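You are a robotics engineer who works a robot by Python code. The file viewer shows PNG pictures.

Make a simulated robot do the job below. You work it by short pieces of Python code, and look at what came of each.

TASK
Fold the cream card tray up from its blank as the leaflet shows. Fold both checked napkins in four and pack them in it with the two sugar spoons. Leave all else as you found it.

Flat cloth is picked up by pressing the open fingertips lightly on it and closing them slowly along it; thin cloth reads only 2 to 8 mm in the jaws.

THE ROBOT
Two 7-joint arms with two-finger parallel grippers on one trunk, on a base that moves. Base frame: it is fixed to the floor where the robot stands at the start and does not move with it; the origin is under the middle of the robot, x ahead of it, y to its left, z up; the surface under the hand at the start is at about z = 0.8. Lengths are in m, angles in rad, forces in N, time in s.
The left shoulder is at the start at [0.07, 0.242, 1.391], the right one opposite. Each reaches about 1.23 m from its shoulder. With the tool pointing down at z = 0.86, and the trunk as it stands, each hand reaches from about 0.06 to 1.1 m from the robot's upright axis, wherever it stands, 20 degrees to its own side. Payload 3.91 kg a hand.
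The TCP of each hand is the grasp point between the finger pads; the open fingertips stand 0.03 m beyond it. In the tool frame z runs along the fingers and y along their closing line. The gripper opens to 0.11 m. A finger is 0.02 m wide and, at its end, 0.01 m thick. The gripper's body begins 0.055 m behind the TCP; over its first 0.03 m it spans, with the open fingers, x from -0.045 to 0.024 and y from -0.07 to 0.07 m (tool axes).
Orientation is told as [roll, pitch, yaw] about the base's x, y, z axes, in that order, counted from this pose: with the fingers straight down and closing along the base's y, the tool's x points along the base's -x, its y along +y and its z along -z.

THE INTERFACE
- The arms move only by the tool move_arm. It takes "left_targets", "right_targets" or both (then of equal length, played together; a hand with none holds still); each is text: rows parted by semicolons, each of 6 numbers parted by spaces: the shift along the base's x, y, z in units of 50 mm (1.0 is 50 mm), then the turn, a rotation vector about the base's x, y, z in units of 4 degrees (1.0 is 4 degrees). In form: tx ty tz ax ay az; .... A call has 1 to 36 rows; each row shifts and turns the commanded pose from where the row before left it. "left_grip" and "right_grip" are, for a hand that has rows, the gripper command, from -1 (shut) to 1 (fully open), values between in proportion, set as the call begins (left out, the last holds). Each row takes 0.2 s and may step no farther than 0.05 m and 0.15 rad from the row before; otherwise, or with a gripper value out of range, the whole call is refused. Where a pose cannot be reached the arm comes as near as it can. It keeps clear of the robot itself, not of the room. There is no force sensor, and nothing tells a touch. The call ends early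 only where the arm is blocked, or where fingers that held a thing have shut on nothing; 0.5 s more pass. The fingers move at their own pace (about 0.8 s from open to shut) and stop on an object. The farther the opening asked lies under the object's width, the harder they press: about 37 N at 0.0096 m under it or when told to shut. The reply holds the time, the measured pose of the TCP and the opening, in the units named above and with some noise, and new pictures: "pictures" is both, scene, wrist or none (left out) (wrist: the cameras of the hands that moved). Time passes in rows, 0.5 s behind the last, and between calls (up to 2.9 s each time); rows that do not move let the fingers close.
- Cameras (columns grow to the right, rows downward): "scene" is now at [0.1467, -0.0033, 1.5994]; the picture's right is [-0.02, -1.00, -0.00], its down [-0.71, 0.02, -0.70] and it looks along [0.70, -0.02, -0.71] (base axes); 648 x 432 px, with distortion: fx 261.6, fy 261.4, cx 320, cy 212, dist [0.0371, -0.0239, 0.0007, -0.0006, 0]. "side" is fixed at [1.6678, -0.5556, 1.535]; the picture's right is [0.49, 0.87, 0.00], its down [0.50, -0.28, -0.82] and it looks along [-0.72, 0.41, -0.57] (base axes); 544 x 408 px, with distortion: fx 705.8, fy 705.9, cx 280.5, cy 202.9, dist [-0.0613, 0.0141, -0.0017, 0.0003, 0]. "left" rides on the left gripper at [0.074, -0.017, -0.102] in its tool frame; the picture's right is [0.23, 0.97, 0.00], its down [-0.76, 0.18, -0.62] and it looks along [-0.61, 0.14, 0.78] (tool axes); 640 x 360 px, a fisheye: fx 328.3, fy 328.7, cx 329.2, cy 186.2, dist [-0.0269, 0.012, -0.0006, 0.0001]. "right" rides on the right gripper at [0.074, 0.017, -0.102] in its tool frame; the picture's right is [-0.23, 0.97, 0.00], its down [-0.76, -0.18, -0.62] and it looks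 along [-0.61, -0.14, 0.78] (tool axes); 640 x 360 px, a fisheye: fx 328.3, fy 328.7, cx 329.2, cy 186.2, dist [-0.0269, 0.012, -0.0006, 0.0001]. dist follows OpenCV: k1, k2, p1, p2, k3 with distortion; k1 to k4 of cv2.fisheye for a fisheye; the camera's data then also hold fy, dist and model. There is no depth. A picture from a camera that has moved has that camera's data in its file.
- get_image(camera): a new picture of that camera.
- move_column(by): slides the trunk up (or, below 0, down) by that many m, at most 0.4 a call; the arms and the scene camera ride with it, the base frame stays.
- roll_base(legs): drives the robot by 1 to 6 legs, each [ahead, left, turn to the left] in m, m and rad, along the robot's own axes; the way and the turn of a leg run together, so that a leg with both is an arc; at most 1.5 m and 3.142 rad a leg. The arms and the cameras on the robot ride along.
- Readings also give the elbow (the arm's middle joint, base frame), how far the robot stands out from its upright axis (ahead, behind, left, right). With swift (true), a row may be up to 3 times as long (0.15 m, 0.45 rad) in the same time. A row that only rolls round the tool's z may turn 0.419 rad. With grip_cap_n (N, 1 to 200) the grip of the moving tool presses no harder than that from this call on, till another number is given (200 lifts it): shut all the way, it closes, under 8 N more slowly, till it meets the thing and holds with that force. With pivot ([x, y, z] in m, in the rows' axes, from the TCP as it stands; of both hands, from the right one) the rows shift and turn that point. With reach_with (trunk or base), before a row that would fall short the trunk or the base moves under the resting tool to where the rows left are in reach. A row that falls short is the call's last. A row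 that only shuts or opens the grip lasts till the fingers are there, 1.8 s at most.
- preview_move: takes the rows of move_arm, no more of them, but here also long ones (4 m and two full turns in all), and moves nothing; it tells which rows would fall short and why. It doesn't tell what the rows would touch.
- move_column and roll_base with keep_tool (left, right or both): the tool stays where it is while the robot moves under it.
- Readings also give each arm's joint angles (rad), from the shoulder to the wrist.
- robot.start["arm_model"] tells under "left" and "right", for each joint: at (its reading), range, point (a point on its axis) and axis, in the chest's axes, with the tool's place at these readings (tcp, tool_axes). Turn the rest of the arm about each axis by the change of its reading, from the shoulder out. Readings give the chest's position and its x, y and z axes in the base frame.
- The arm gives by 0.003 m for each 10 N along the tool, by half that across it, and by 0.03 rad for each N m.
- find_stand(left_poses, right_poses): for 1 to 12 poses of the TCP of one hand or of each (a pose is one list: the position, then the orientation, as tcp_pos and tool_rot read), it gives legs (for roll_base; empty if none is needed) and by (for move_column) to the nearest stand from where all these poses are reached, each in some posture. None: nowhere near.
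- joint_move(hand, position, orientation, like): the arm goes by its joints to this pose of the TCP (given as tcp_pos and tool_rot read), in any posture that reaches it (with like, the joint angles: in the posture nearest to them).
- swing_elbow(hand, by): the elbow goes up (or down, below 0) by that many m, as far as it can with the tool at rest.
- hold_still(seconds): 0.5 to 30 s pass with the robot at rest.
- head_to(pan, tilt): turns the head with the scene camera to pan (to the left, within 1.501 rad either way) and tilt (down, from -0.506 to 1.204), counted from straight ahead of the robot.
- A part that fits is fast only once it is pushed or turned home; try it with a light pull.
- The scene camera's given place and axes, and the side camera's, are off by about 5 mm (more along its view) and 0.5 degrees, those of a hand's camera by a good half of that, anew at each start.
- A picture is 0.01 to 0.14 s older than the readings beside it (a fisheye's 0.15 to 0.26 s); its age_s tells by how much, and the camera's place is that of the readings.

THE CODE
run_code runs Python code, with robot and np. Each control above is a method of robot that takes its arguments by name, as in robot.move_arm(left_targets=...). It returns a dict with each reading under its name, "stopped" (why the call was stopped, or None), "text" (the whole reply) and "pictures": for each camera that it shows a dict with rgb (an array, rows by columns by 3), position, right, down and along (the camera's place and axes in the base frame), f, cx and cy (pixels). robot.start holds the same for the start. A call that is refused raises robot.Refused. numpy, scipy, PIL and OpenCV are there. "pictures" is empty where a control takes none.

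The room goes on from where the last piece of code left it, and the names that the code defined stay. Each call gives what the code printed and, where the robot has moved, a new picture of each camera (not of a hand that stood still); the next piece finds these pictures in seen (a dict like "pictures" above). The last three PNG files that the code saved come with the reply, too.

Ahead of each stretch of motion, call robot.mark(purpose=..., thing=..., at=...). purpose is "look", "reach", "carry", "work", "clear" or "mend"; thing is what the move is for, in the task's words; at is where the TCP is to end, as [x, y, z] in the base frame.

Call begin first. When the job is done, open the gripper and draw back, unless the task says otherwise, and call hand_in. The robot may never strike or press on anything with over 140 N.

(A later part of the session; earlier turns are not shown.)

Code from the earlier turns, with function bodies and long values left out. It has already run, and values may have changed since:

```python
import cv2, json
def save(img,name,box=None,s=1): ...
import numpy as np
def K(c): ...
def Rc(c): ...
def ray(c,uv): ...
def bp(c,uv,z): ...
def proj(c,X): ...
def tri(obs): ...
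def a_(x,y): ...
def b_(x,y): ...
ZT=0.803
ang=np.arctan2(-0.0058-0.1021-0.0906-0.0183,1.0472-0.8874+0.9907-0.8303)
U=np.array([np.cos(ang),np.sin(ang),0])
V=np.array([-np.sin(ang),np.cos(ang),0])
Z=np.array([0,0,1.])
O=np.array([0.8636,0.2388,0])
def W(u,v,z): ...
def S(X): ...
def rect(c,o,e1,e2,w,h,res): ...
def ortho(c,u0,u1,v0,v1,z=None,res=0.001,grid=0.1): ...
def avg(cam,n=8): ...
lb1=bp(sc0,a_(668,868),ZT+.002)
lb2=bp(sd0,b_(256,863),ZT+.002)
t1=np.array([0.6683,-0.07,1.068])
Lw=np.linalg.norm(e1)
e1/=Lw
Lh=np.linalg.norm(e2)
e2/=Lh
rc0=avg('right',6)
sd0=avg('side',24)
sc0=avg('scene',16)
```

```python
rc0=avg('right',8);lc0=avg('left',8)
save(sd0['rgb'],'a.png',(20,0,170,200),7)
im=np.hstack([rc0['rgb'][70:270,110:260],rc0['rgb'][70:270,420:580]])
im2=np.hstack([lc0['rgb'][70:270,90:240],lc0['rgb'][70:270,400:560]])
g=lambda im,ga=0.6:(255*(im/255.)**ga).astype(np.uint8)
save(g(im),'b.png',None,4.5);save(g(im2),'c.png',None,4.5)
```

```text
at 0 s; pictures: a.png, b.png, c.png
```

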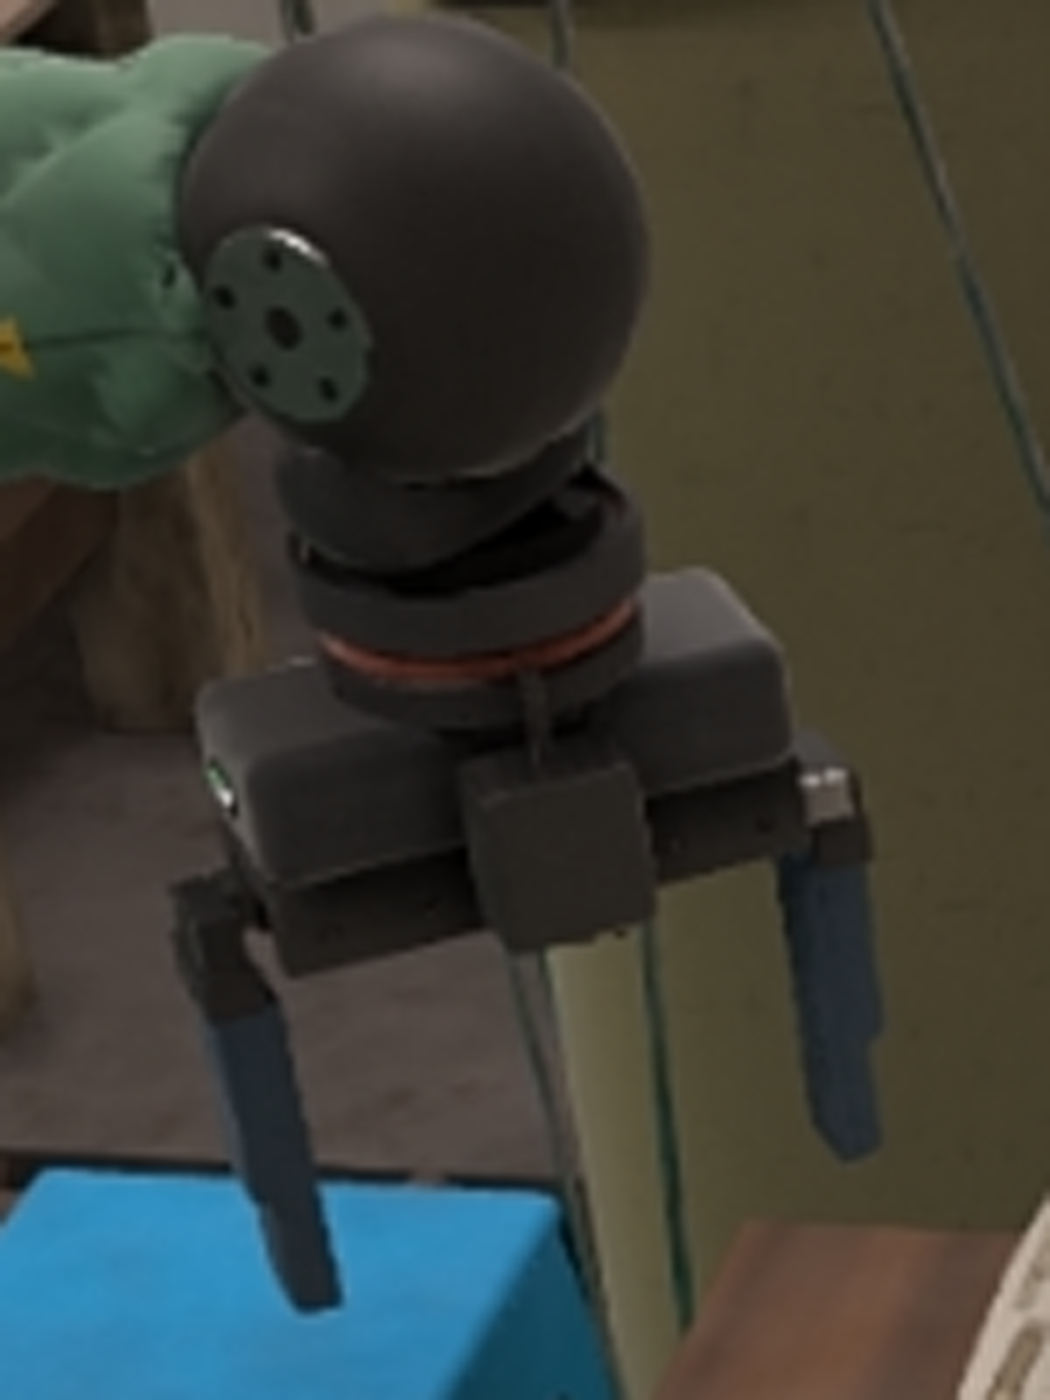

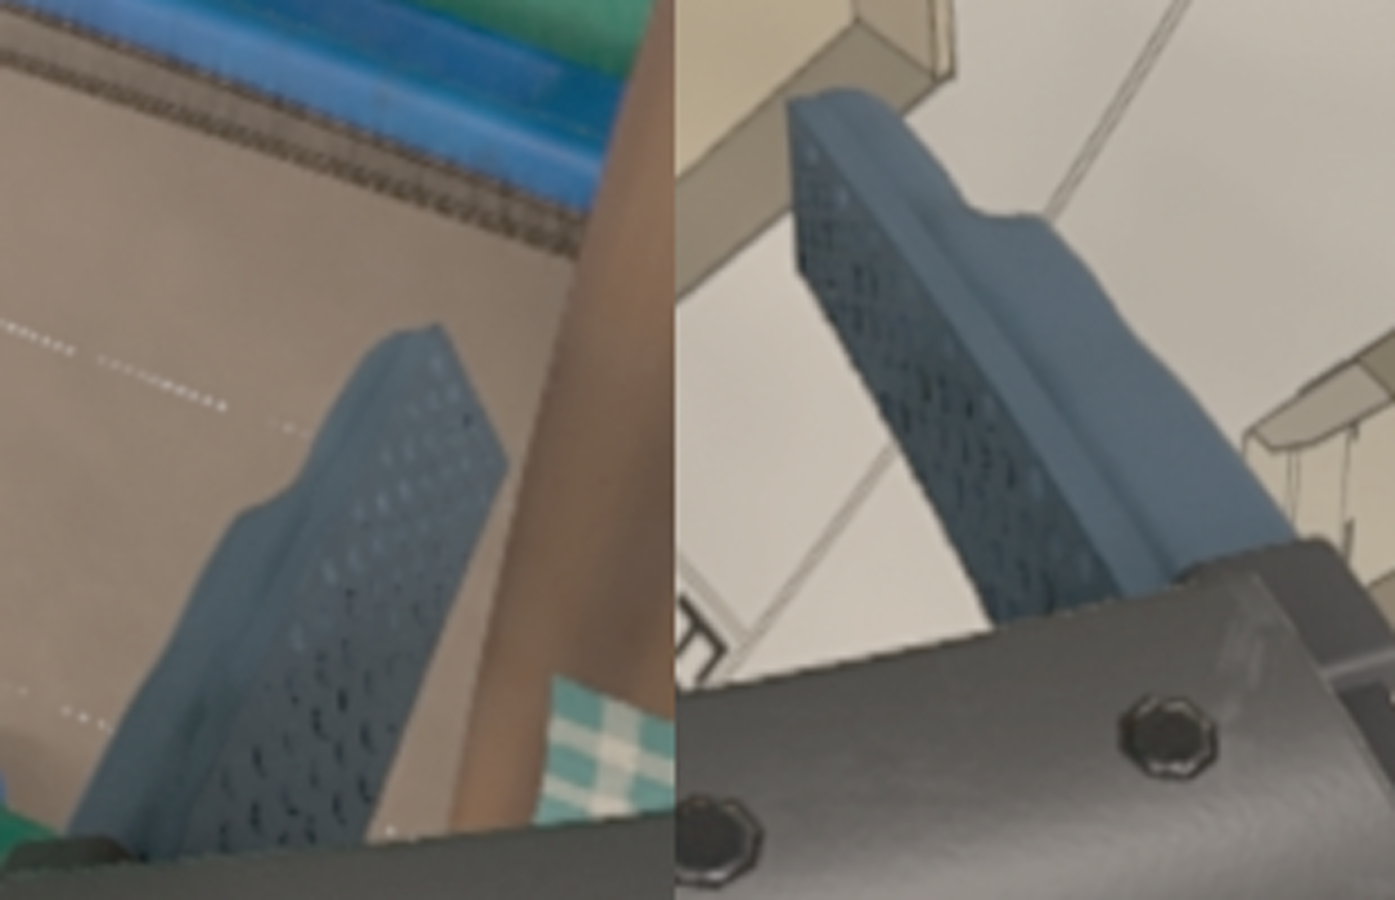

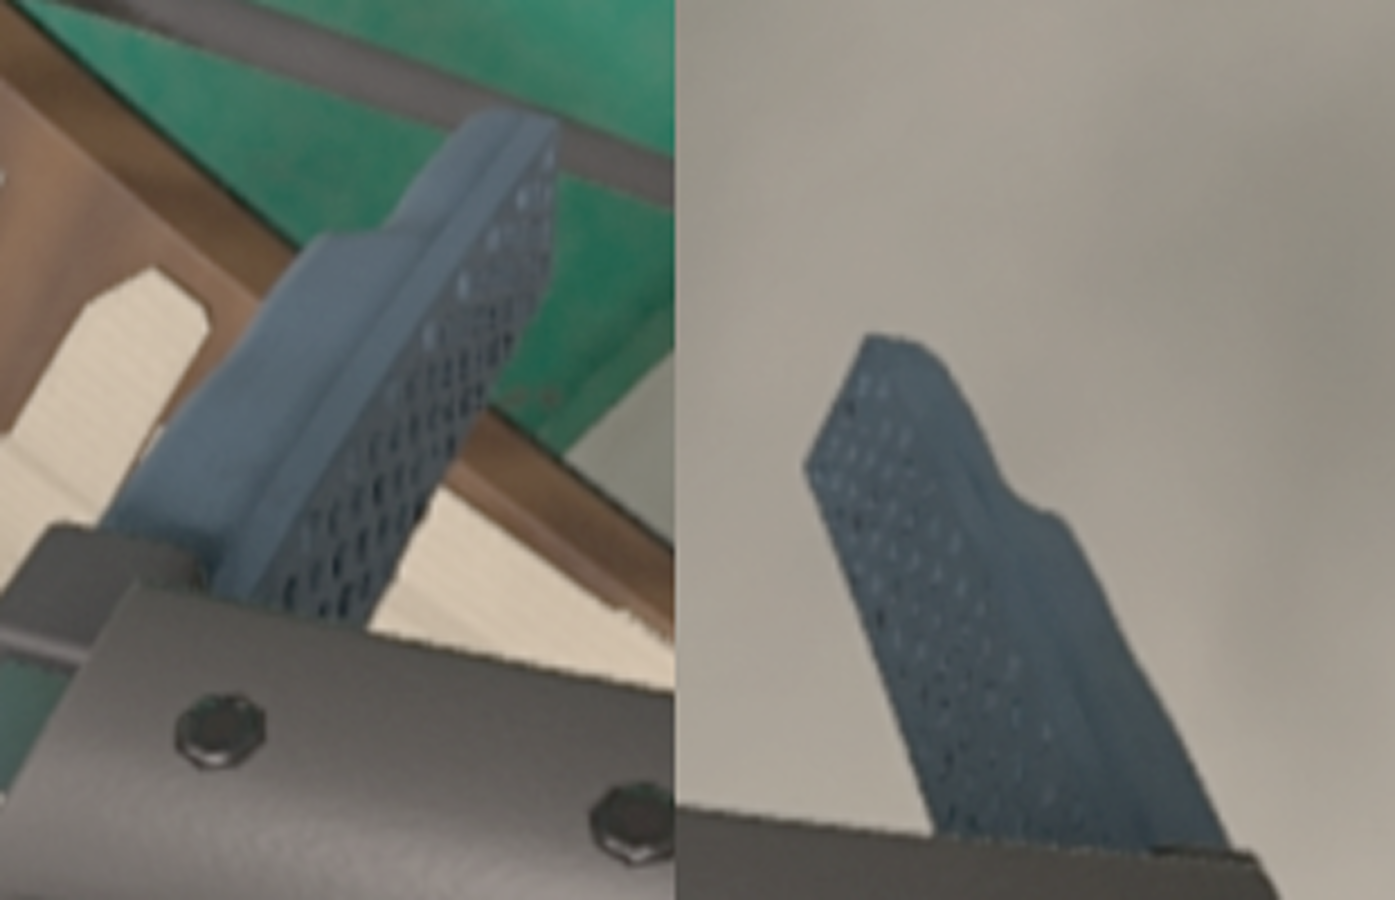

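```python
r=robot.preview_move(left_targets="0 -1 0 0 0 0; 1 -1 0 0 0 0")
print(r.keys());print(r['text'])
def pose6(u,v,z,yaw): 
    return list(map(float,W(u,v,z)))+[0,0,float(ang+yaw)]
r=robot.find_stand(left_poses=[pose6(0.12,-0.06,0.835,0),pose6(0.12,-0.24,0.835,0)],right_poses=[pose6(0.26,-0.15,0.835,0),pose6(0.85,-0.06,0.835,0)])
print(r['text'])
```

```text
dict_keys(['stopped', 'text', 'every row is in reach', 'pictures'])
every row is in reach
legs: [[0.6, 0.075, 0.0], [0.0, 0.0, 0.524]]
by: 0.0
at 0 s; pictures: scene, side
```

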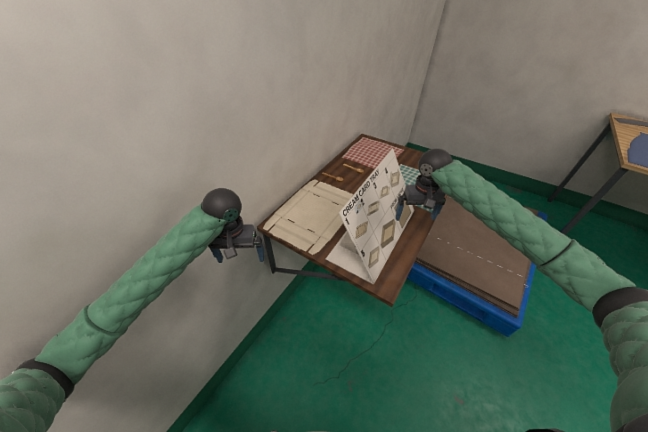

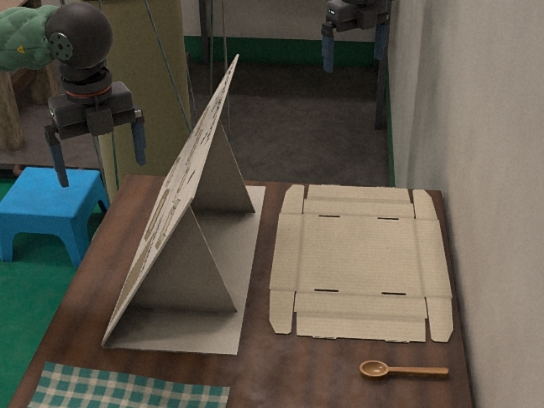

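```python
src=r'''
import numpy as np
from scipy.spatial.transform import Rotation as Rot
AM=robot.start['arm_model']
def rv(v): return Rot.from_rotvec(v).as_matrix()
def fk(h,q):
    m=AM[h];R=np.eye(3);t=np.zeros(3);pts=[];axs=[]
    for i in range(7):
        p=np.array(m['point'][i]);a=np.array(m['axis'][i]);a=a/np.linalg.norm(a)
        pts.append(R@p+t);axs.append(R@a)
        th=q[i]-m['at'][i];Kx=np.array([[0,-a[2],a[1]],[a[2],0,-a[0]],[-a[1],a[0],0]])
        Ri=np.eye(3)+np.sin(th)*Kx+(1-np.cos(th))*Kx@Kx
        t=t+R@(p-Ri@p);R=R@Ri
    return R@np.array(m['tcp'])+t,R@np.array(m['tool_axes']).T,np.array(pts),np.array(axs)
def swivel(h,pts):
    s,e,w=pts[1],pts[3],pts[5];n=(w-s)/np.linalg.norm(w-s);d=np.array([0,0,-1.]);d=d-n*(d@n);d/=np.linalg.norm(d)
    o=np.cross(n,d)*(1 if h=='left' else -1);x=e-s
    return np.arctan2(x@o,x@d)
def ik(h,p,R,q0,sw=None,it=60):
    q=np.array(q0,float);rg=np.array(AM[h]['range'])
    for k in range(it):
        t,Rt,pts,axs=fk(h,q)
        e=np.r_[p-t,Rot.from_matrix(R@Rt.T).as_rotvec()*0.3]
        J=np.vstack([np.cross(axs,t-pts).T,axs.T*0.3])
        if sw is not None:
            s0=swivel(h,pts);js=np.zeros(7)
            for i in range(4):
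                dq=q.copy();dq[i]+=1e-4;js[i]=(swivel(h,fk(h,dq)[2])-s0)/1e-4
            J=np.vstack([J,js*0.2]);e=np.r_[e,(sw-s0)*0.2]
        if np.linalg.norm(e)<1e-4:break
        dq=J.T@np.linalg.solve(J@J.T+1e-4*np.eye(len(e)),e)
        dq*=min(1,0.4/np.abs(dq).max())
        q=np.clip(q+dq,rg[:,0],rg[:,1])
    return q,np.linalg.norm(e)
'''
exec(src)
for h in ('left','right'):
    t,R,pts,axs=fk(h,robot.start[h+'_joint angles']);print(h,t,np.degrees(swivel(h,pts)))
    print(pts)
    print(fk(h,np.zeros(7))[2],fk(h,np.zeros(7))[3])
```

```text
left [ 0.5881  0.218  -0.3975] 47.030856502711664
[[ 0.0589  0.157   0.0011]
 [ 0.0589  0.2436  0.001 ]
 [ 0.1103  0.3415 -0.1178]
 [ 0.2634  0.5535 -0.394 ]
 [ 0.3853  0.4531 -0.3494]
 [ 0.585   0.2182 -0.2075]
 [ 0.5859  0.2182 -0.2625]]
[[ 0.0589  0.157   0.0011]
 [ 0.0589  0.2436  0.001 ]
 [ 0.0603  0.2435 -0.1613]
 [ 0.1004  0.2432 -0.5395]
 [ 0.0647  0.243  -0.6996]
 [ 0.0673  0.2427 -1.039 ]
 [ 0.0677  0.2427 -1.094 ]] [[ 0.     -1.      0.0008]
 [ 1.     -0.      0.0081]
 [-0.008   0.0008  1.    ]
 [-0.     -1.      0.0008]
 [-0.008   0.0008  1.    ]
 [ 0.     -1.      0.0009]
 [-0.008   0.0009  1.    ]]
right [ 0.7373 -0.3452 -0.3884] 61.423114735502274
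[[ 0.0589 -0.1548  0.0013]
 [ 0.0589 -0.2414  0.0014]
 [ 0.1287 -0.3599 -0.0846]
 [ 0.3246 -0.6198 -0.2815]
 [ 0.4711 -0.5476 -0.2674]
 [ 0.7346 -0.3451 -0.1984]
 [ 0.7354 -0.345  -0.2534]]
[[ 0.0589 -0.1548  0.0013]
 [ 0.0589 -0.2414  0.0014]
 [ 0.0602 -0.2415 -0.1608]
 [ 0.1003 -0.2418 -0.5391]
 [ 0.0644 -0.242  -0.6991]
 [ 0.067  -0.2423 -1.0385]
 [ 0.0675 -0.2423 -1.0935]] [[ 0.     -1.      0.0008]
 [-1.     -0.     -0.0079]
 [ 0.0079 -0.0008 -1.    ]
 [-0.0001 -1.      0.0008]
 [ 0.0078 -0.0008 -1.    ]
 [-0.0001 -1.      0.0007]
 [ 0.0078 -0.0006 -1.    ]]
at 0 s; pictures: none, as the robot has not moved
```

```python
src2=r'''
from scipy.spatial import cKDTree
BS=np.array([U,V,Z]).T   # shelf->base rotation
def leafcloud():
    L=[]
    for a in np.linspace(0,1,31):
        for u in np.linspace(0.005,0.434,44): L.append([u,-0.514+a*0.151,0.803+a*0.267])
    for u in (0.09,0.35):
        for a in np.linspace(0,1,21):
            for b in np.linspace(0,1,12):
                z=0.803+a*0.21;v0=-0.514+a*0.119;v1=-0.333+a*(-0.395+0.333);L.append([u,v0+b*(v1-v0),z])
    return np.array(L)
LEAF=cKDTree(leafcloud())
def handsph(w=0.11):
    L=[]
    for s in(-1,1):
        for z in np.arange(-0.05,0.025,0.012): L.append([0,s*(w/2+0.006),z,0.009])
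        L.append([0,s*(w/2+0.005),-0.065,0.012])
    for y in np.linspace(-0.042,0.042,5):
        L.append([0,y,-0.078,0.025]);L.append([0,y,-0.1,0.029])
    L+= [[-0.028,0,-0.075,0.022],[-0.028,0,-0.1,0.022],[0.076,0,-0.108,0.026],[0.05,0,-0.125,0.02],[0,0,-0.135,0.038],[0,0,-0.19,0.048]]
    return np.array(L)
def hand_s(p,R,w=0.11):
    H=handsph(w);return np.c_[p+H[:,:3]@R.T,H[:,3]]
def arm_s(pts):
    L=[]
    for a in np.linspace(0.2,1,10): L.append(np.r_[pts[1]+a*(pts[3]-pts[1]),0.072])
    for a in np.linspace(0,0.93,18): L.append(np.r_[pts[3]+a*(pts[5]-pts[3]),0.06-0.016*a])
    return np.array(L)
def wallv(u): return 0.005-0.017*u
def clear(sp,table=True):
    dw=(wallv(sp[:,0])-sp[:,1]-sp[:,3]).min();dl=(LEAF.query(sp[:,:3])[0]-sp[:,3]).min()
    lo=np.array([-0.012,-0.605,0.775]);hi=np.array([0.92,0.01,ZT])
    dt=(np.linalg.norm(sp[:,:3]-np.clip(sp[:,:3],lo,hi),axis=1)-sp[:,3]).min()
    return dw,dl,dt
def ss(a,b): return (np.linalg.norm(a[:,None,:3]-b[None,:,:3],axis=2)-a[:,None,3]-b[None,:,3]).min()
def Rh(yaw,tu=0,tv=0):
    # shelf-frame hand orientation. yaw (deg): heading the hand faces (camera lies opposite), 0=+u, 90=+v. tu,tv: the body leans toward +u,+v (deg)
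    R=rv([0,0,np.radians(yaw)])@np.diag([-1,1,-1.])
    return rv(np.radians([-tv,tu,0]))@R
def chestT(st):
    u,v,hd,z=st;Rz=rv([0,0,np.radians(hd)]);return np.array([u,v,z])+Rz@np.array([0.009,0,0]),Rz@rv([0,0.0079,0])
def solve(h,st,p,R,sw,q0=None):
    c,Rc_=chestT(st)
    if q0 is None:q0=np.array([0.7,1.0,-0.9,1.6,1.1,-1.5,0.7])
    q,e=ik(h,Rc_.T@(p-c),Rc_.T@R,q0,None if sw is None else np.radians(sw))
    pts=fk(h,q)[2]@Rc_.T+c
    return q,e,pts
'''
exec(src2)
keys={'left':[((0.15,-0.236,0.833),Rh(0,-10)),((0.15,-0.085,0.833),Rh(0,-10)),((0.03,-0.24,0.84),Rh(0)),((0.05,-0.17,0.833),Rh(90)),((0.13,-0.17,0.833),Rh(90))],
'right':[((0.26,-0.16,0.833),Rh(180,15)),((0.35,-0.24,0.84),Rh(180)),((0.35,-0.085,0.84),Rh(180)),((0.34,-0.17,0.833),Rh(90)),((0.25,-0.17,0.833),Rh(90))]}
def report(st,keys):
    print('stand',st)
    for h in keys:
        for p,R in keys[h]:
            s='';q=None
            for sw in range(40,150,15):
                q,e,pts=solve(h,st,np.array(p),R,sw,q)
                s+=' %d:%s'%(sw,'  x  ' if e>2e-3 else '%5.3f'%min(clear(arm_s(pts))))
            print(h[0],p,s,'j7 %.1f'%q[6])
for st in [(0.2,-0.88,90,1.49),(0.1,-0.85,75,1.49),(-0.15,-0.78,55,1.49),(-0.35,-0.55,30,1.49)]: report(st,keys)
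```

```text
stand (0.2, -0.88, 90, 1.49)
l (0.15, -0.236, 0.833)  40:-0.026 55:-0.010 70:0.003 85:0.022 100:0.043 115:0.062 130:0.072 145:  x   j7 -0.0
l (0.15, -0.085, 0.833)  40:0.011 55:0.040 70:0.067 85:0.064 100:0.061 115:0.059 130:0.057 145:  x   j7 -0.8
l (0.03, -0.24, 0.84)  40:0.014 55:0.027 70:0.038 85:0.046 100:0.055 115:0.063 130:0.068 145:  x   j7 -0.1
l (0.05, -0.17, 0.833)  40:0.029 55:0.049 70:0.066 85:0.083 100:0.098 115:0.111 130:0.120 145:  x   j7 1.2
l (0.13, -0.17, 0.833)  40:-0.010 55:0.010 70:0.033 85:0.060 100:0.085 115:0.108 130:0.123 145:  x   j7 1.3
r (0.26, -0.16, 0.833)  40:-0.021 55:0.004 70:0.026 85:0.054 100:0.082 115:0.107 130:0.124 145:  x   j7 -0.7
r (0.35, -0.24, 0.84)  40:-0.028 55:-0.010 70:0.002 85:0.019 100:0.039 115:0.055 130:0.067 145:  x   j7 -0.0
r (0.35, -0.085, 0.84)  40:0.013 55:0.042 70:0.064 85:0.061 100:0.058 115:0.056 130:0.054 145:  x   j7 -0.7
r (0.34, -0.17, 0.833)  40:-0.009 55:0.014 70:0.034 85:0.058 100:0.081 115:0.102 130:0.119 145:  x   j7 1.2
r (0.25, -0.17, 0.833)  40:-0.050 55:-0.024 70:0.007 85:0.045 100:0.082 115:0.109 130:0.124 145:  x   j7 1.3
stand (0.1, -0.85, 75, 1.49)
l (0.15, -0.236, 0.833)  40:0.008 55:0.025 70:0.041 85:0.058 100:0.075 115:0.084 130:0.087 145:  x   j7 0.6
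l (0.15, -0.085, 0.833)  40:0.068 55:0.065 70:0.061 85:0.058 100:0.055 115:0.052 130:0.051 145:  x   j7 -0.4
l (0.03, -0.24, 0.84)  40:0.038 55:0.049 70:0.059 85:0.067 100:0.073 115:0.078 130:0.081 145:  x   j7 0.4
l (0.05, -0.17, 0.833)  40:0.065 55:0.085 70:0.101 85:0.116 100:0.127 115:0.134 130:0.132 145:  x   j7 1.7
l (0.13, -0.17, 0.833)  40:0.034 55:0.057 70:0.080 85:0.103 100:0.123 115:0.131 130:0.123 145:  x   j7 1.7
r (0.26, -0.16, 0.833)  40:-0.048 55:-0.034 70:-0.010 85:0.022 100:0.055 115:0.085 130:0.108 145:  x   j7 -1.0
r (0.35, -0.24, 0.84)  40:-0.042 55:-0.033 70:-0.024 85:-0.005 100:0.017 115:0.039 130:0.055 145:  x   j7 -0.3
r (0.35, -0.085, 0.84)  40:-0.030 55:-0.002 70:0.032 85:0.065 100:0.062 115:0.060 130:0.058 145:  x   j7 -0.9
r (0.34, -0.17, 0.833)  40:-0.042 55:-0.021 70:0.000 85:0.027 100:0.055 115:0.081 130:0.102 145:  x   j7 1.0
r (0.25, -0.17, 0.833)  40:-0.049 55:-0.046 70:-0.024 85:0.018 100:0.059 115:0.090 130:0.109 145:  x   j7 1.1
stand (-0.15, -0.78, 55, 1.49)
l (0.15, -0.236, 0.833)  40:0.068 55:0.082 70:0.092 85:0.060 100:0.022 115:0.005 130:0.010 145:  x   j7 1.1
l (0.15, -0.085, 0.833)  40:0.058 55:0.053 70:0.049 85:0.046 100:0.021 115:0.001 130:-0.003 145:  x   j7 0.3
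l (0.03, -0.24, 0.84)  40:0.074 55:0.081 70:0.085 85:0.074 100:0.025 115:-0.003 130:-0.009 145:  x   j7 1.0
l (0.05, -0.17, 0.833)  40:0.125 55:0.136 70:0.131 85:0.071 100:0.025 115:-0.003 130:-0.010 145:  x   j7 2.2
l (0.13, -0.17, 0.833)  40:0.108 55:0.129 70:0.110 85:0.057 100:0.020 115:0.003 130:0.005 145:  x   j7 2.1
r (0.26, -0.16, 0.833)  40:-0.048 55:-0.042 70:-0.038 85:-0.012 100:0.020 115:0.049 130:0.075 145:  x   j7 -1.6
r (0.35, -0.24, 0.84)  40:-0.047 55:-0.043 70:-0.039 85:-0.033 100:-0.011 115:0.010 130:0.029 145:  x   j7 -1.0
r (0.35, -0.085, 0.84)  40:-0.049 55:-0.032 70:-0.006 85:0.024 100:0.056 115:0.066 130:0.064 145:  x   j7 -1.4
r (0.34, -0.17, 0.833)  40:-0.039 55:-0.043 70:-0.040 85:-0.013 100:0.016 115:0.046 130:0.069 145:  x   j7 0.4
r (0.25, -0.17, 0.833)  40:-0.041 55:-0.038 70:-0.035 85:-0.008 100:0.024 115:0.055 130:0.080 145:  x   j7 0.6
stand (-0.35, -0.55, 30, 1.49)
l (0.15, -0.236, 0.833)  40:-0.010 55:-0.083 70:-0.138 85:-0.169 100:-0.174 115:-0.154 130:-0.110 145:  x   j7 1.8
l (0.15, -0.085, 0.833)  40:-0.023 55:-0.100 70:-0.162 85:-0.204 100:-0.225 115:-0.222 130:-0.195 145:  x   j7 1.4
l (0.03, -0.24, 0.84)  40:-0.017 55:-0.098 70:-0.158 85:-0.193 100:-0.202 115:-0.182 130:-0.136 145:  x   j7 1.7
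l (0.05, -0.17, 0.833)  40:-0.014 55:-0.097 70:-0.162 85:-0.204 100:-0.222 115:-0.213 130:-0.178 145:  x   j7 3.0
l (0.13, -0.17, 0.833)  40:-0.016 55:-0.091 70:-0.149 85:-0.185 100:-0.198 115:-0.185 130:-0.148 145:  x   j7 2.8
r (0.26, -0.16, 0.833)  40:-0.043 55:-0.043 70:-0.037 85:-0.016 100:0.011 115:0.040 130:0.067 145:  x   j7 -1.9
r (0.35, -0.24, 0.84)  40:-0.039 55:-0.043 70:-0.037 85:-0.031 100:-0.017 115:0.001 130:0.020 145:  x   j7 -1.5
r (0.35, -0.085, 0.84)  40:-0.047 55:-0.026 70:-0.004 85:0.025 100:0.055 115:0.067 130:0.064 145:  x   j7 -1.8
r (0.34, -0.17, 0.833)  40:-0.049 55:-0.040 70:-0.040 85:-0.015 100:0.011 115:0.037 130:0.062 145:  x   j7 -0.0
r (0.25, -0.17, 0.833)  40:-0.044 55:-0.043 70:-0.043 85:-0.018 100:0.013 115:0.043 130:0.070 145:  x   j7 0.3
at 0 s; pictures: none, as the robot has not moved
```

```python
robot.mark(purpose="look",thing="floor in front of the shelf",at=[0.753,-0.346,0.988])
r=robot.head_to(pan=-1.15,tilt=1.2)
print(r['text'])
c=r['pictures']['scene']
save(ortho(c,-1.6,1.0,-2.2,0.1,z=0.0,res=0.003,grid=0.2),'a.png')
r2=robot.get_image(camera='scene');print(r2.keys())
```

```text
clock: 1.8
left_tcp_pos: [0.6033, 0.2166, 0.982]
left_tool_rot: [0.002, 0.002, 0.0]
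left_gripper_width: 0.11
left_joint angles: [0.4, 0.648, -0.579, 2.138, 0.834, -1.993, 0.86]
left_elbow: [0.271, 0.553, 0.994]
right_tcp_pos: [0.7533, -0.3454, 0.9882]
right_tool_rot: [0.004, 0.004, -0.002]
right_gripper_width: 0.11
right_joint angles: [0.674, 0.817, -0.726, 1.782, 1.03, -1.766, 0.656]
right_elbow: [0.334, -0.62, 1.105]
trunk travel left (down, up): [-0.836, 0.104]
robot x, y, heading: [0.0022, -0.0015, 0.001]
stands out: [0.81, 0.27, 0.65, 0.72]
chest position: [0.011, -0.0011, 1.3898]
chest axes: [[1.0, 0.0, -0.0079], [0.0, 1.0, 0.0008], [0.0079, -0.0008, 1.0]]
head pan, tilt: [-1.15, 1.201]
dict_keys(['stopped', 'text', 'taken', 'pictures'])
at 2 s; pictures: scene, side, a.png
```

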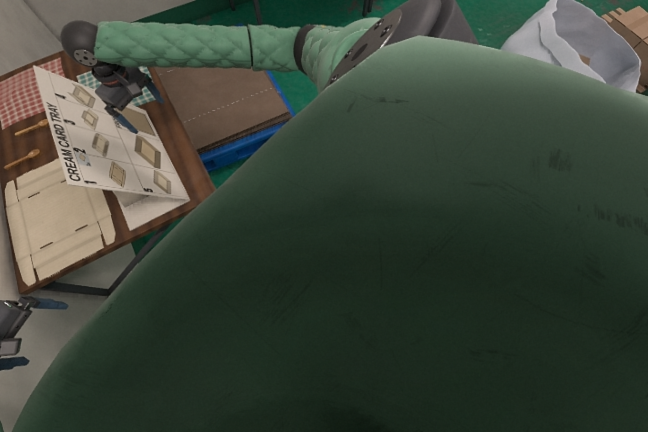

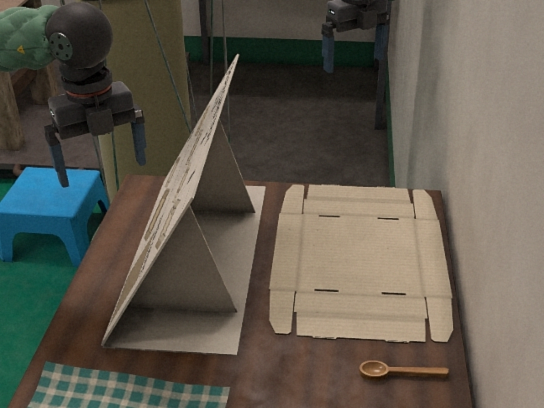

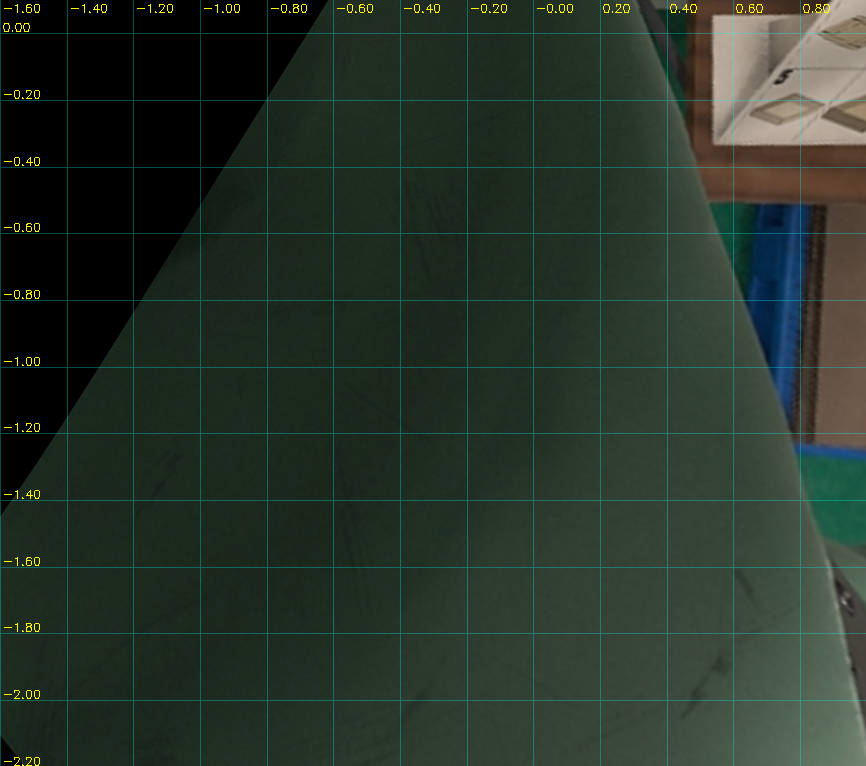

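```python
robot.mark(purpose="look",thing="floor in front of the shelf",at=[0.753,-0.346,0.988])
r=robot.head_to(pan=-0.1,tilt=1.08)
c=r['pictures']['scene']
save(ortho(c,-1.2,1.0,-2.0,0.1,z=0.0,res=0.003,grid=0.2),'a.png')
for uv in [(78,265),(5,260),(108,212)]: print(S(bp(sd0,uv,0)))
```

```text
[-0.6727 -1.0415  0.    ]
[-0.6769 -1.3035  0.    ]
[-0.9866 -1.0258  0.    ]
at 3 s; pictures: scene, side, a.png
```

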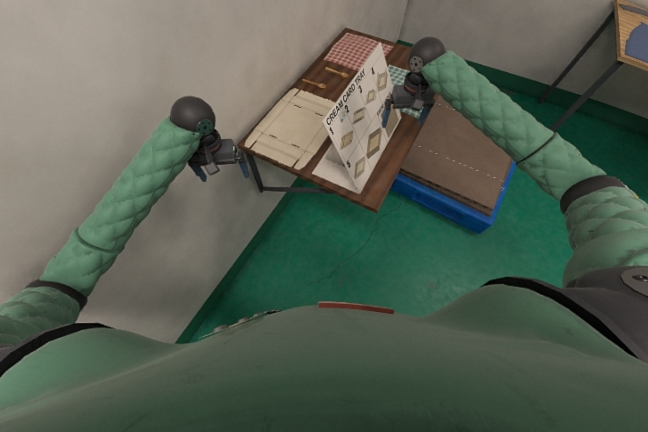

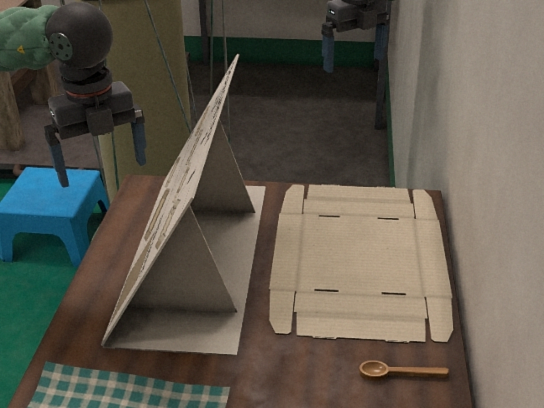

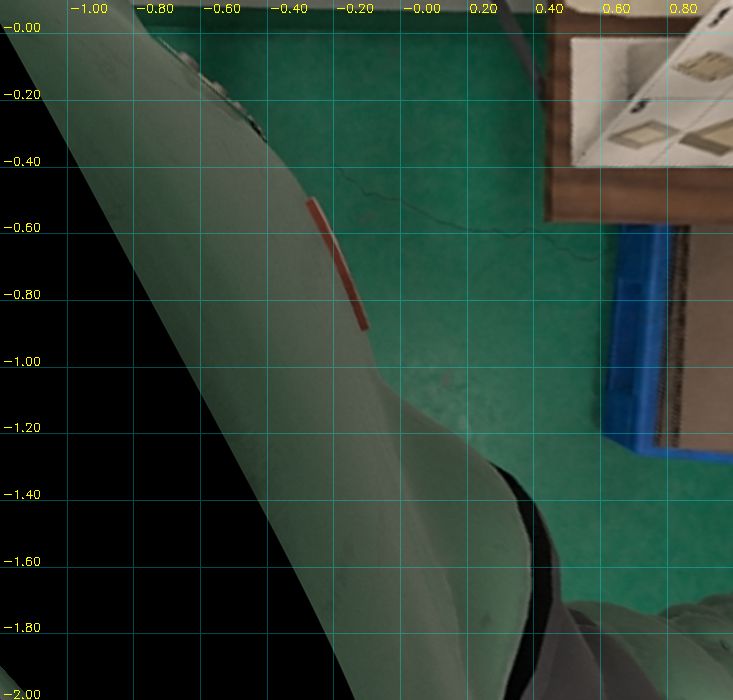

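```python
save(g(sd0['rgb'],0.7),'a.png',(0,0,300,408),3.2)
save(ortho(sd0,-1.4,0.6,-1.6,0.1,z=0.0,res=0.003,grid=0.2),'b.png')
print([proj(sd0,[0,0,z]) for z in (0,0.3,0.6,0.8,1.0)])
```

```text
[array([176.4522, 288.8976]), array([167.9593, 213.9926]), array([158.1805, 125.8764]), array([150.8297,  58.2569]), array([142.7198, -17.7632])]
at 3 s; pictures: a.png, b.png
```

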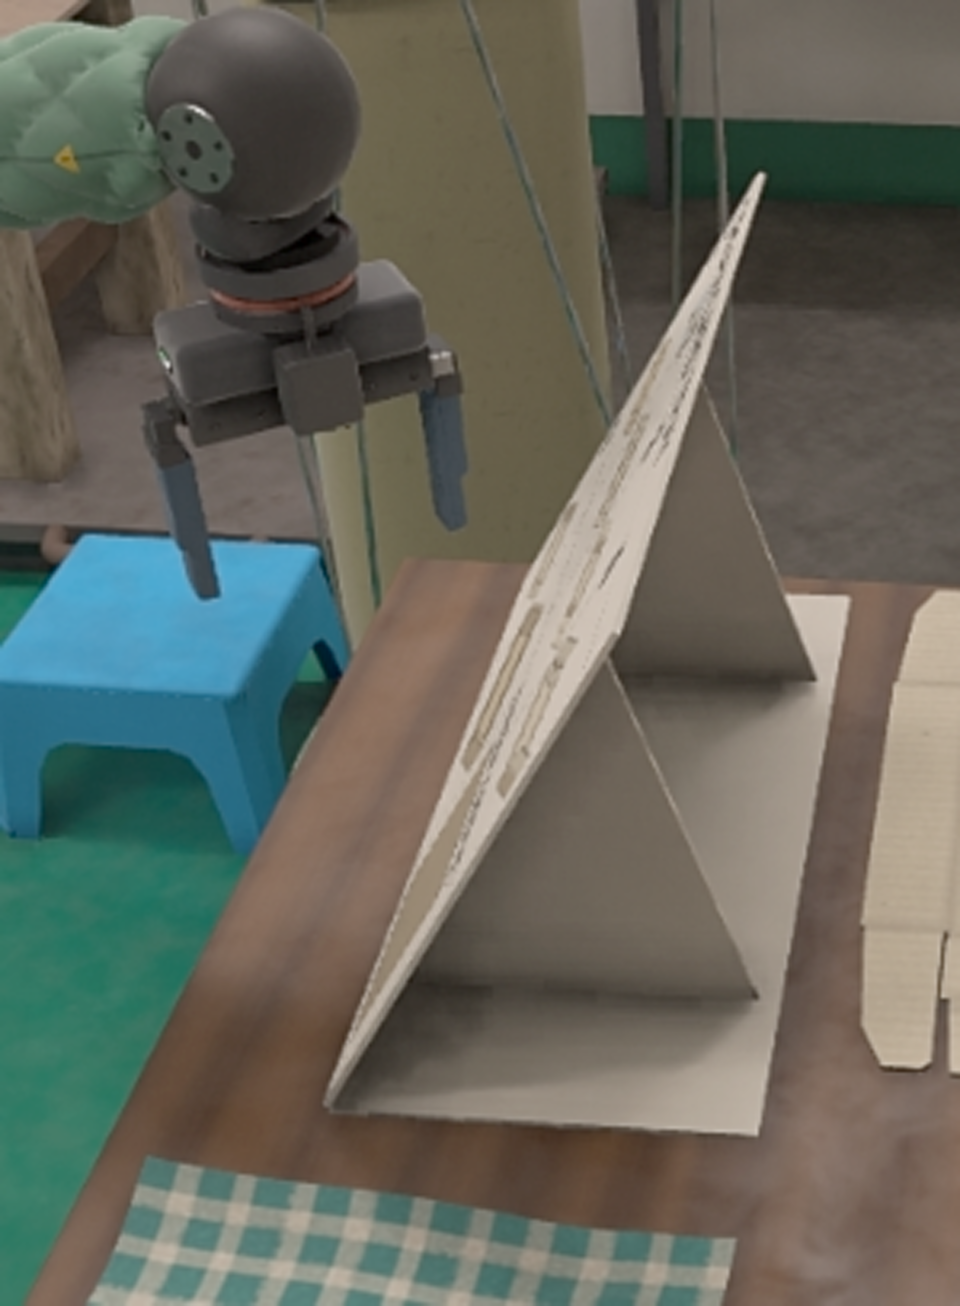

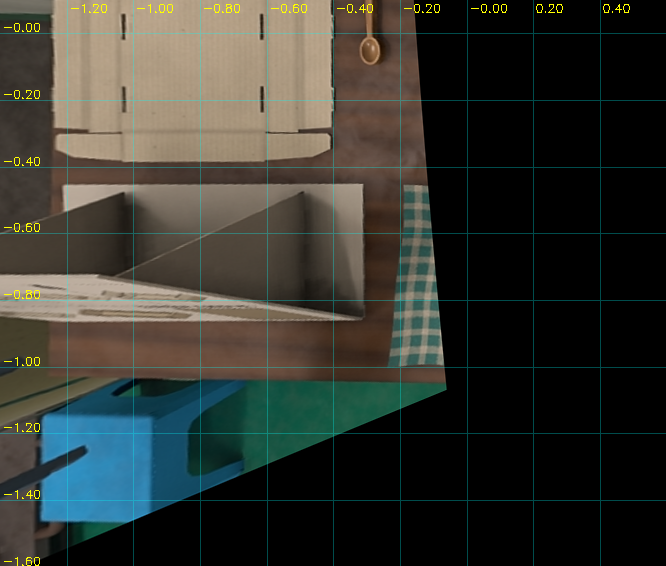

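```python
src3=r'''
from scipy.spatial.transform import Slerp
D0=np.diag([-1,1,-1.])
ST={'last':robot.start};cmd={}
def meas(h,r=None):
    r=r or ST['last'];return S(r[h+'_tcp_pos']),BS.T@Rot.from_euler('xyz',r[h+'_tool_rot']).as_matrix()@D0
def sync(hs=('left','right')):
    for h in hs: cmd[h]=meas(h)
def chest(r=None):
    r=r or ST['last'];return S(r['chest position']),BS.T@np.array(r['chest axes']).T
def armnow(h,r=None):
    r=r or ST['last'];c,Rc_=chest(r);pts=fk(h,r[h+'_joint angles'])[2];return pts@Rc_.T+c,np.degrees(swivel(h,pts))
def status(r=None):
    if r is not None and 'left_tcp_pos' in r: ST['last']=r
    r=ST['last']
    if r.get('stopped'): print('STOPPED',r['stopped'])
    for h in('left','right'):
        p,R=meas(h);pts,sw=armnow(h);s=''
        if h in cmd: s='err mm %s deg %s'%(np.round((p-cmd[h][0])*1e3,1),np.round(np.degrees(Rot.from_matrix(R@cmd[h][1].T).as_rotvec()),1))
        print(h[0],p,s,'w %.4f sw %.0f'%(r[h+'_gripper_width'],sw),'armclr',np.round(clear(arm_s(pts)),3),'q',np.round(r[h+'_joint angles'],2))
def seg(a,b,n,ease=True):
    sl=Slerp([0,1],Rot.from_matrix([a[1],b[1]]));L=[]
    for i in range(1,n+1):
        t=i/n
        if ease:t=0.5*t+0.5*(3*t*t-2*t**3)
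        L.append((np.array(a[0])+t*(np.array(b[0])-np.array(a[0])),sl(t).as_matrix()))
    return L
def path(h,*wps,start=None):
    # wps: (p,R or None,n[,ease])
    cur=start or cmd[h];L=[]
    for w in wps:
        b=(np.array(w[0],float) if w[0] is not None else cur[0],w[1] if w[1] is not None else cur[1]);L+=seg(cur,b,w[2],w[3] if len(w)>3 else False);cur=b
    return L
def smooth(h,L,k=1,start=None):
    P_=np.array([(start or cmd[h])[0]]+[l[0] for l in L])
    for i in range(k): P_[1:-1]=0.25*P_[:-2]+0.5*P_[1:-1]+0.25*P_[2:]
    return [(P_[i+1],L[i][1]) for i in range(len(L))]
def rows(h,L):
    cur=cmd[h];out=[]
    for p,R in L:
        d=BS@(p-cur[0]);w=BS@Rot.from_matrix(R@cur[1].T).as_rotvec()
        out.append(' '.join('%.5f'%x for x in np.r_[d/0.05,np.degrees(w)/4]));cur=(p,R)
    return '; '.join(out)
def check(left=None,right=None,w=(0.11,0.11),dsw=0,sw=None):
    c,Rc_=chest();n=max(len(left or []),len(right or []));SP={}
    for hi,(h,L) in enumerate((('left',left),('right',right))):
        L=list(L or [cmd[h]]);L+= [L[-1]]*(n-len(L));q=np.array(ST['last'][h+'_joint angles']);s0=(armnow(h)[1]+dsw) if sw is None else sw[hi]
        A=[];H=[];E=[];Q=[];SP[h]=[]
        for p,R in L:
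            q,e=ik(h,Rc_.T@(p-c),Rc_.T@R,q,np.radians(s0));pts=fk(h,q)[2]@Rc_.T+c
            a=arm_s(pts);hs=hand_s(p,R,w[hi]);A.append(clear(a));H.append(clear(hs));E.append(e);Q.append(q);SP[h].append(np.vstack([a,hs]))
        Q=np.array(Q);rg=np.array(AM[h]['range']);mg=np.minimum(Q-rg[:,0],rg[:,1]-Q).min(0)
        print(h[0],'arm w/l/t',np.round(np.min(A,0),3),'hand',np.round(np.min(H,0),3),'ikerr %.4f'%max(E),'jmargin %.2f (j%d)'%(mg.min(),mg.argmin()+1))
    print('hand-hand %.3f'%min(ss(a,b) for a,b in zip(SP['left'],SP['right'])))
def go(left=None,right=None,lg=None,rg=None,quiet=False,**kw):
    n=max(len(left or []),len(right or []));a=dict(kw);LL={}
    for h,L,gp in(('left',left,lg),('right',right,rg)):
        if L:
            L=list(L)+[L[-1]]*(n-len(L));LL[h]=L;a[h+'_targets']=rows(h,L)
            if gp is not None:a[h+'_grip']=float(np.clip(gp/0.055-1,-1,1))
    r=robot.move_arm(**a);ST['last']=r
    for h in LL:cmd[h]=LL[h][-1]
    if r['stopped']:
        status(r);print(r['text']);sync(LL.keys());raise RuntimeError('stopped')
    if not quiet:status(r)
    return r
def mark(purpose,thing,p): robot.mark(purpose=purpose,thing=thing,at=[float(x) for x in W(*p)])
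'''
exec(src3)
ST['last']=r
sync()
mark('reach','cream card tray blank',cmd['left'][0]+[0,0,0.1])
r=robot.move_column(by=0.095);ST['last']=r;sync();status()
Ll=path('left',(S([0.62,0.13,1.17]),Rh(-40),10,True))
Lr=path('right',((0.2,-0.52,1.175),Rh(90),10,True))
check(Ll,Lr)
```

```text
l [-0.203  -0.1643  1.0768] err mm [0. 0. 0.] deg [0. 0. 0.] w 0.1100 sw 47 armclr [0.016 0.326 0.466] q [ 0.4   0.65 -0.58  2.14  0.84 -1.99  0.86]
r [ 0.2361 -0.5456  1.0827] err mm [0. 0. 0.] deg [0. 0. 0.] w 0.1100 sw 61 armclr [0.539 0.254 0.411] q [ 0.67  0.82 -0.73  1.78  1.03 -1.76  0.66]
l arm w/l/t [-0.006  0.31   0.461] hand [0.111 0.203 0.293] ikerr 0.0335 jmargin 0.00 (j6)
r arm w/l/t [0.509 0.249 0.41 ] hand [0.472 0.105 0.254] ikerr 0.0001 jmargin 0.14 (j6)
hand-hand 0.340
at 5 s; pictures: scene, right, left, side
```

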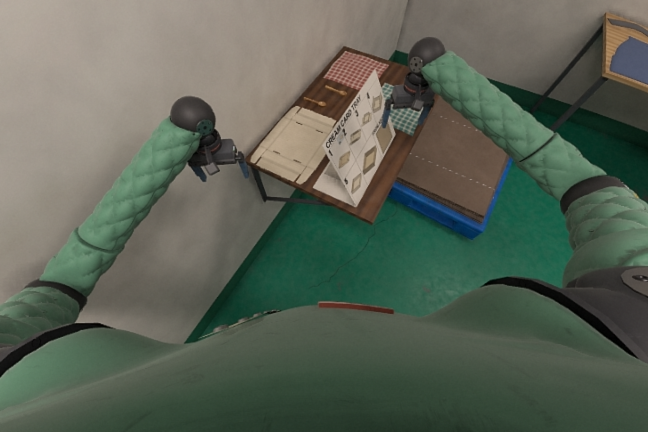

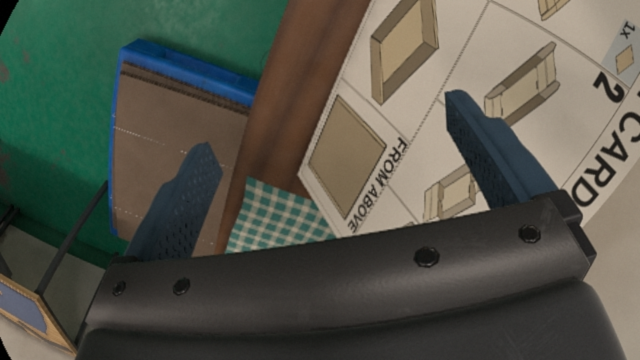

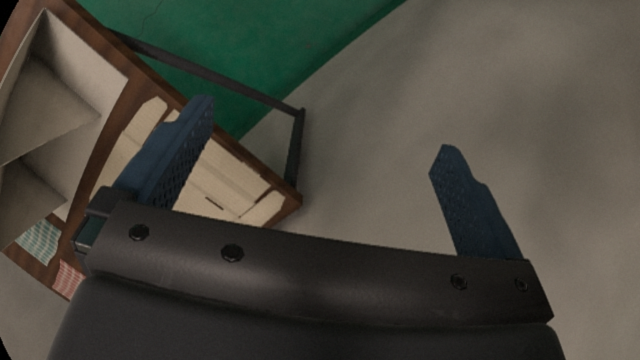

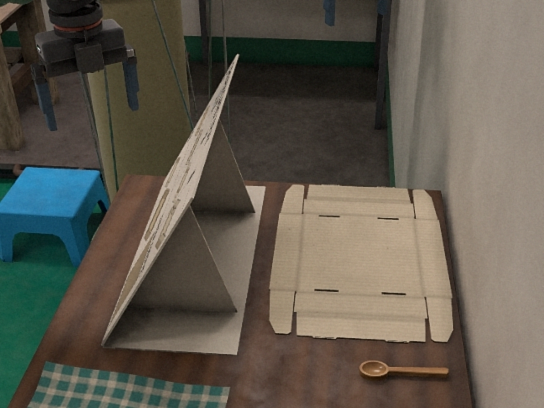

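```python
mark('reach','cream card tray blank',(0.2,-0.52,1.175))
go(right=Lr)
rc1=avg('right',4)
save(rect(rc1,W(0.005-0.01,-0.363,1.07)-0.0*e2,U,BS@np.array([0,-0.151,-0.267])/0.3067,0.45,0.31,0.0004),'c.png')
def basepose(r=None):
    r=r or ST['last'];x,y,h=r['robot x, y, heading'];p=S([x,y,0]);return np.array([p[0],p[1],h-ang])
def twist(a,b):
    d=b[:2]-a[:2];th=b[2]-a[2];c,s=np.cos(a[2]),np.sin(a[2]);d=np.array([c*d[0]+s*d[1],-s*d[0]+c*d[1]])
    if abs(th)<1e-6:return [float(d[0]),float(d[1]),0.]
    Vm=np.array([[np.sin(th),-(1-np.cos(th))],[1-np.cos(th),np.sin(th)]])/th
    v=np.linalg.solve(Vm,d);return [float(v[0]),float(v[1]),float(th)]
def along(a,tw,t):
    th=tw[2]*t;v=np.array(tw[:2])*t
    if abs(th)>1e-6:v=np.array([[np.sin(th),-(1-np.cos(th))],[1-np.cos(th),np.sin(th)]])/th@v
    c,s=np.cos(a[2]),np.sin(a[2]);return np.array([a[0]+c*v[0]-s*v[1],a[1]+s*v[0]+c*v[1],a[2]+th])
def simdrive(poses):
    b0=basepose();sp={h:np.vstack([arm_s(armnow(h)[0]),hand_s(*meas(h))]) for h in('left','right')};cur=b0;legs=[]
    for b in poses:
        b=np.array([b[0],b[1],np.radians(b[2])]);tw=twist(cur,b);legs.append(tw)
        for t in np.linspace(0,1,9)[1:]:
            x=along(cur,tw,t);Rz=rv([0,0,x[2]-b0[2]]);o=''
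            for h in sp:
                s=sp[h].copy();s[:,:3]=(s[:,:3]-[b0[0],b0[1],0])@Rz.T+[x[0],x[1],0];o+=' %s %s'%(h[0],np.round(clear(s),3))
            dsh=np.linalg.norm(x[:2]-np.clip(x[:2],[-0.012,-0.605],[0.92,0]))
            print(np.round(x,2),o,'shelf %.2f stool %.2f'%(dsh,np.linalg.norm(x[:2]-[-0.67,-1.03])))
        cur=b
    return legs
legs=simdrive([(-0.38,-0.76,40),(0.2,-0.9,90)]);print(legs)
```

```text
l [-0.2032 -0.1644  1.0773] err mm [-0.2 -0.1  0.5] deg [0. 0. 0.] w 0.1100 sw 47 armclr [0.016 0.326 0.467] q [ 0.4   0.65 -0.58  2.14  0.84 -2.    0.86]
r [ 0.1988 -0.5208  1.1768] err mm [-1.2 -0.8  1.8] deg [0.1 0.1 0.1] w 0.1100 sw 67 armclr [0.517 0.311 0.491] q [ 0.89  0.88 -0.89  1.9   1.2  -1.8  -0.15]
[-0.55 -0.69  0.61]  l [0.027 0.202 0.279] r [0.473 0.17  0.343] shelf 0.55 stool 0.36
[-0.53 -0.7   0.62]  l [0.039 0.185 0.27 ] r [0.473 0.17  0.343] shelf 0.53 stool 0.36
[-0.51 -0.71  0.63]  l [0.05  0.168 0.263] r [0.474 0.17  0.343] shelf 0.50 stool 0.36
[-0.48 -0.72  0.65]  l [0.061 0.153 0.257] r [0.473 0.169 0.343] shelf 0.48 stool 0.36
[-0.46 -0.73  0.66]  l [0.072 0.138 0.251] r [0.473 0.168 0.343] shelf 0.46 stool 0.37
[-0.43 -0.74  0.67]  l [0.083 0.124 0.247] r [0.472 0.167 0.343] shelf 0.44 stool 0.37
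[-0.41 -0.75  0.69]  l [0.093 0.113 0.245] r [0.471 0.166 0.343] shelf 0.42 stool 0.38
[-0.38 -0.76  0.7 ]  l [0.103 0.103 0.243] r [0.47  0.164 0.343] shelf 0.40 stool 0.40
[-0.32 -0.8   0.81]  l [0.168 0.094 0.243] r [0.433 0.133 0.343] shelf 0.36 stool 0.42
[-0.25 -0.84  0.92]  l [0.185 0.085 0.243] r [0.394 0.112 0.343] shelf 0.34 stool 0.46
[-0.18 -0.87  1.03]  l [0.201 0.077 0.243] r [0.352 0.098 0.343] shelf 0.32 stool 0.52
[-0.11 -0.89  1.13]  l [0.215 0.071 0.243] r [0.303 0.08  0.343] shelf 0.30 stool 0.58
[-0.03 -0.91  1.24]  l [0.226 0.065 0.243] r [0.253 0.078 0.343] shelf 0.30 stool 0.65
[ 0.05 -0.91  1.35]  l [0.236 0.061 0.243] r [0.201 0.096 0.343] shelf 0.31 stool 0.73
[ 0.12 -0.91  1.46]  l [0.245 0.058 0.243] r [0.15  0.127 0.343] shelf 0.31 stool 0.80
[ 0.2  -0.9   1.57]  l [0.254 0.055 0.243] r [0.099 0.164 0.343] shelf 0.30 stool 0.88
[[0.11138683661398274, -0.18207911352082068, 0.10195664816156469], [0.12207226845774147, -0.6038027694428952, 0.8726646259971648]]
at 8 s; pictures: scene, right, side, c.png
```

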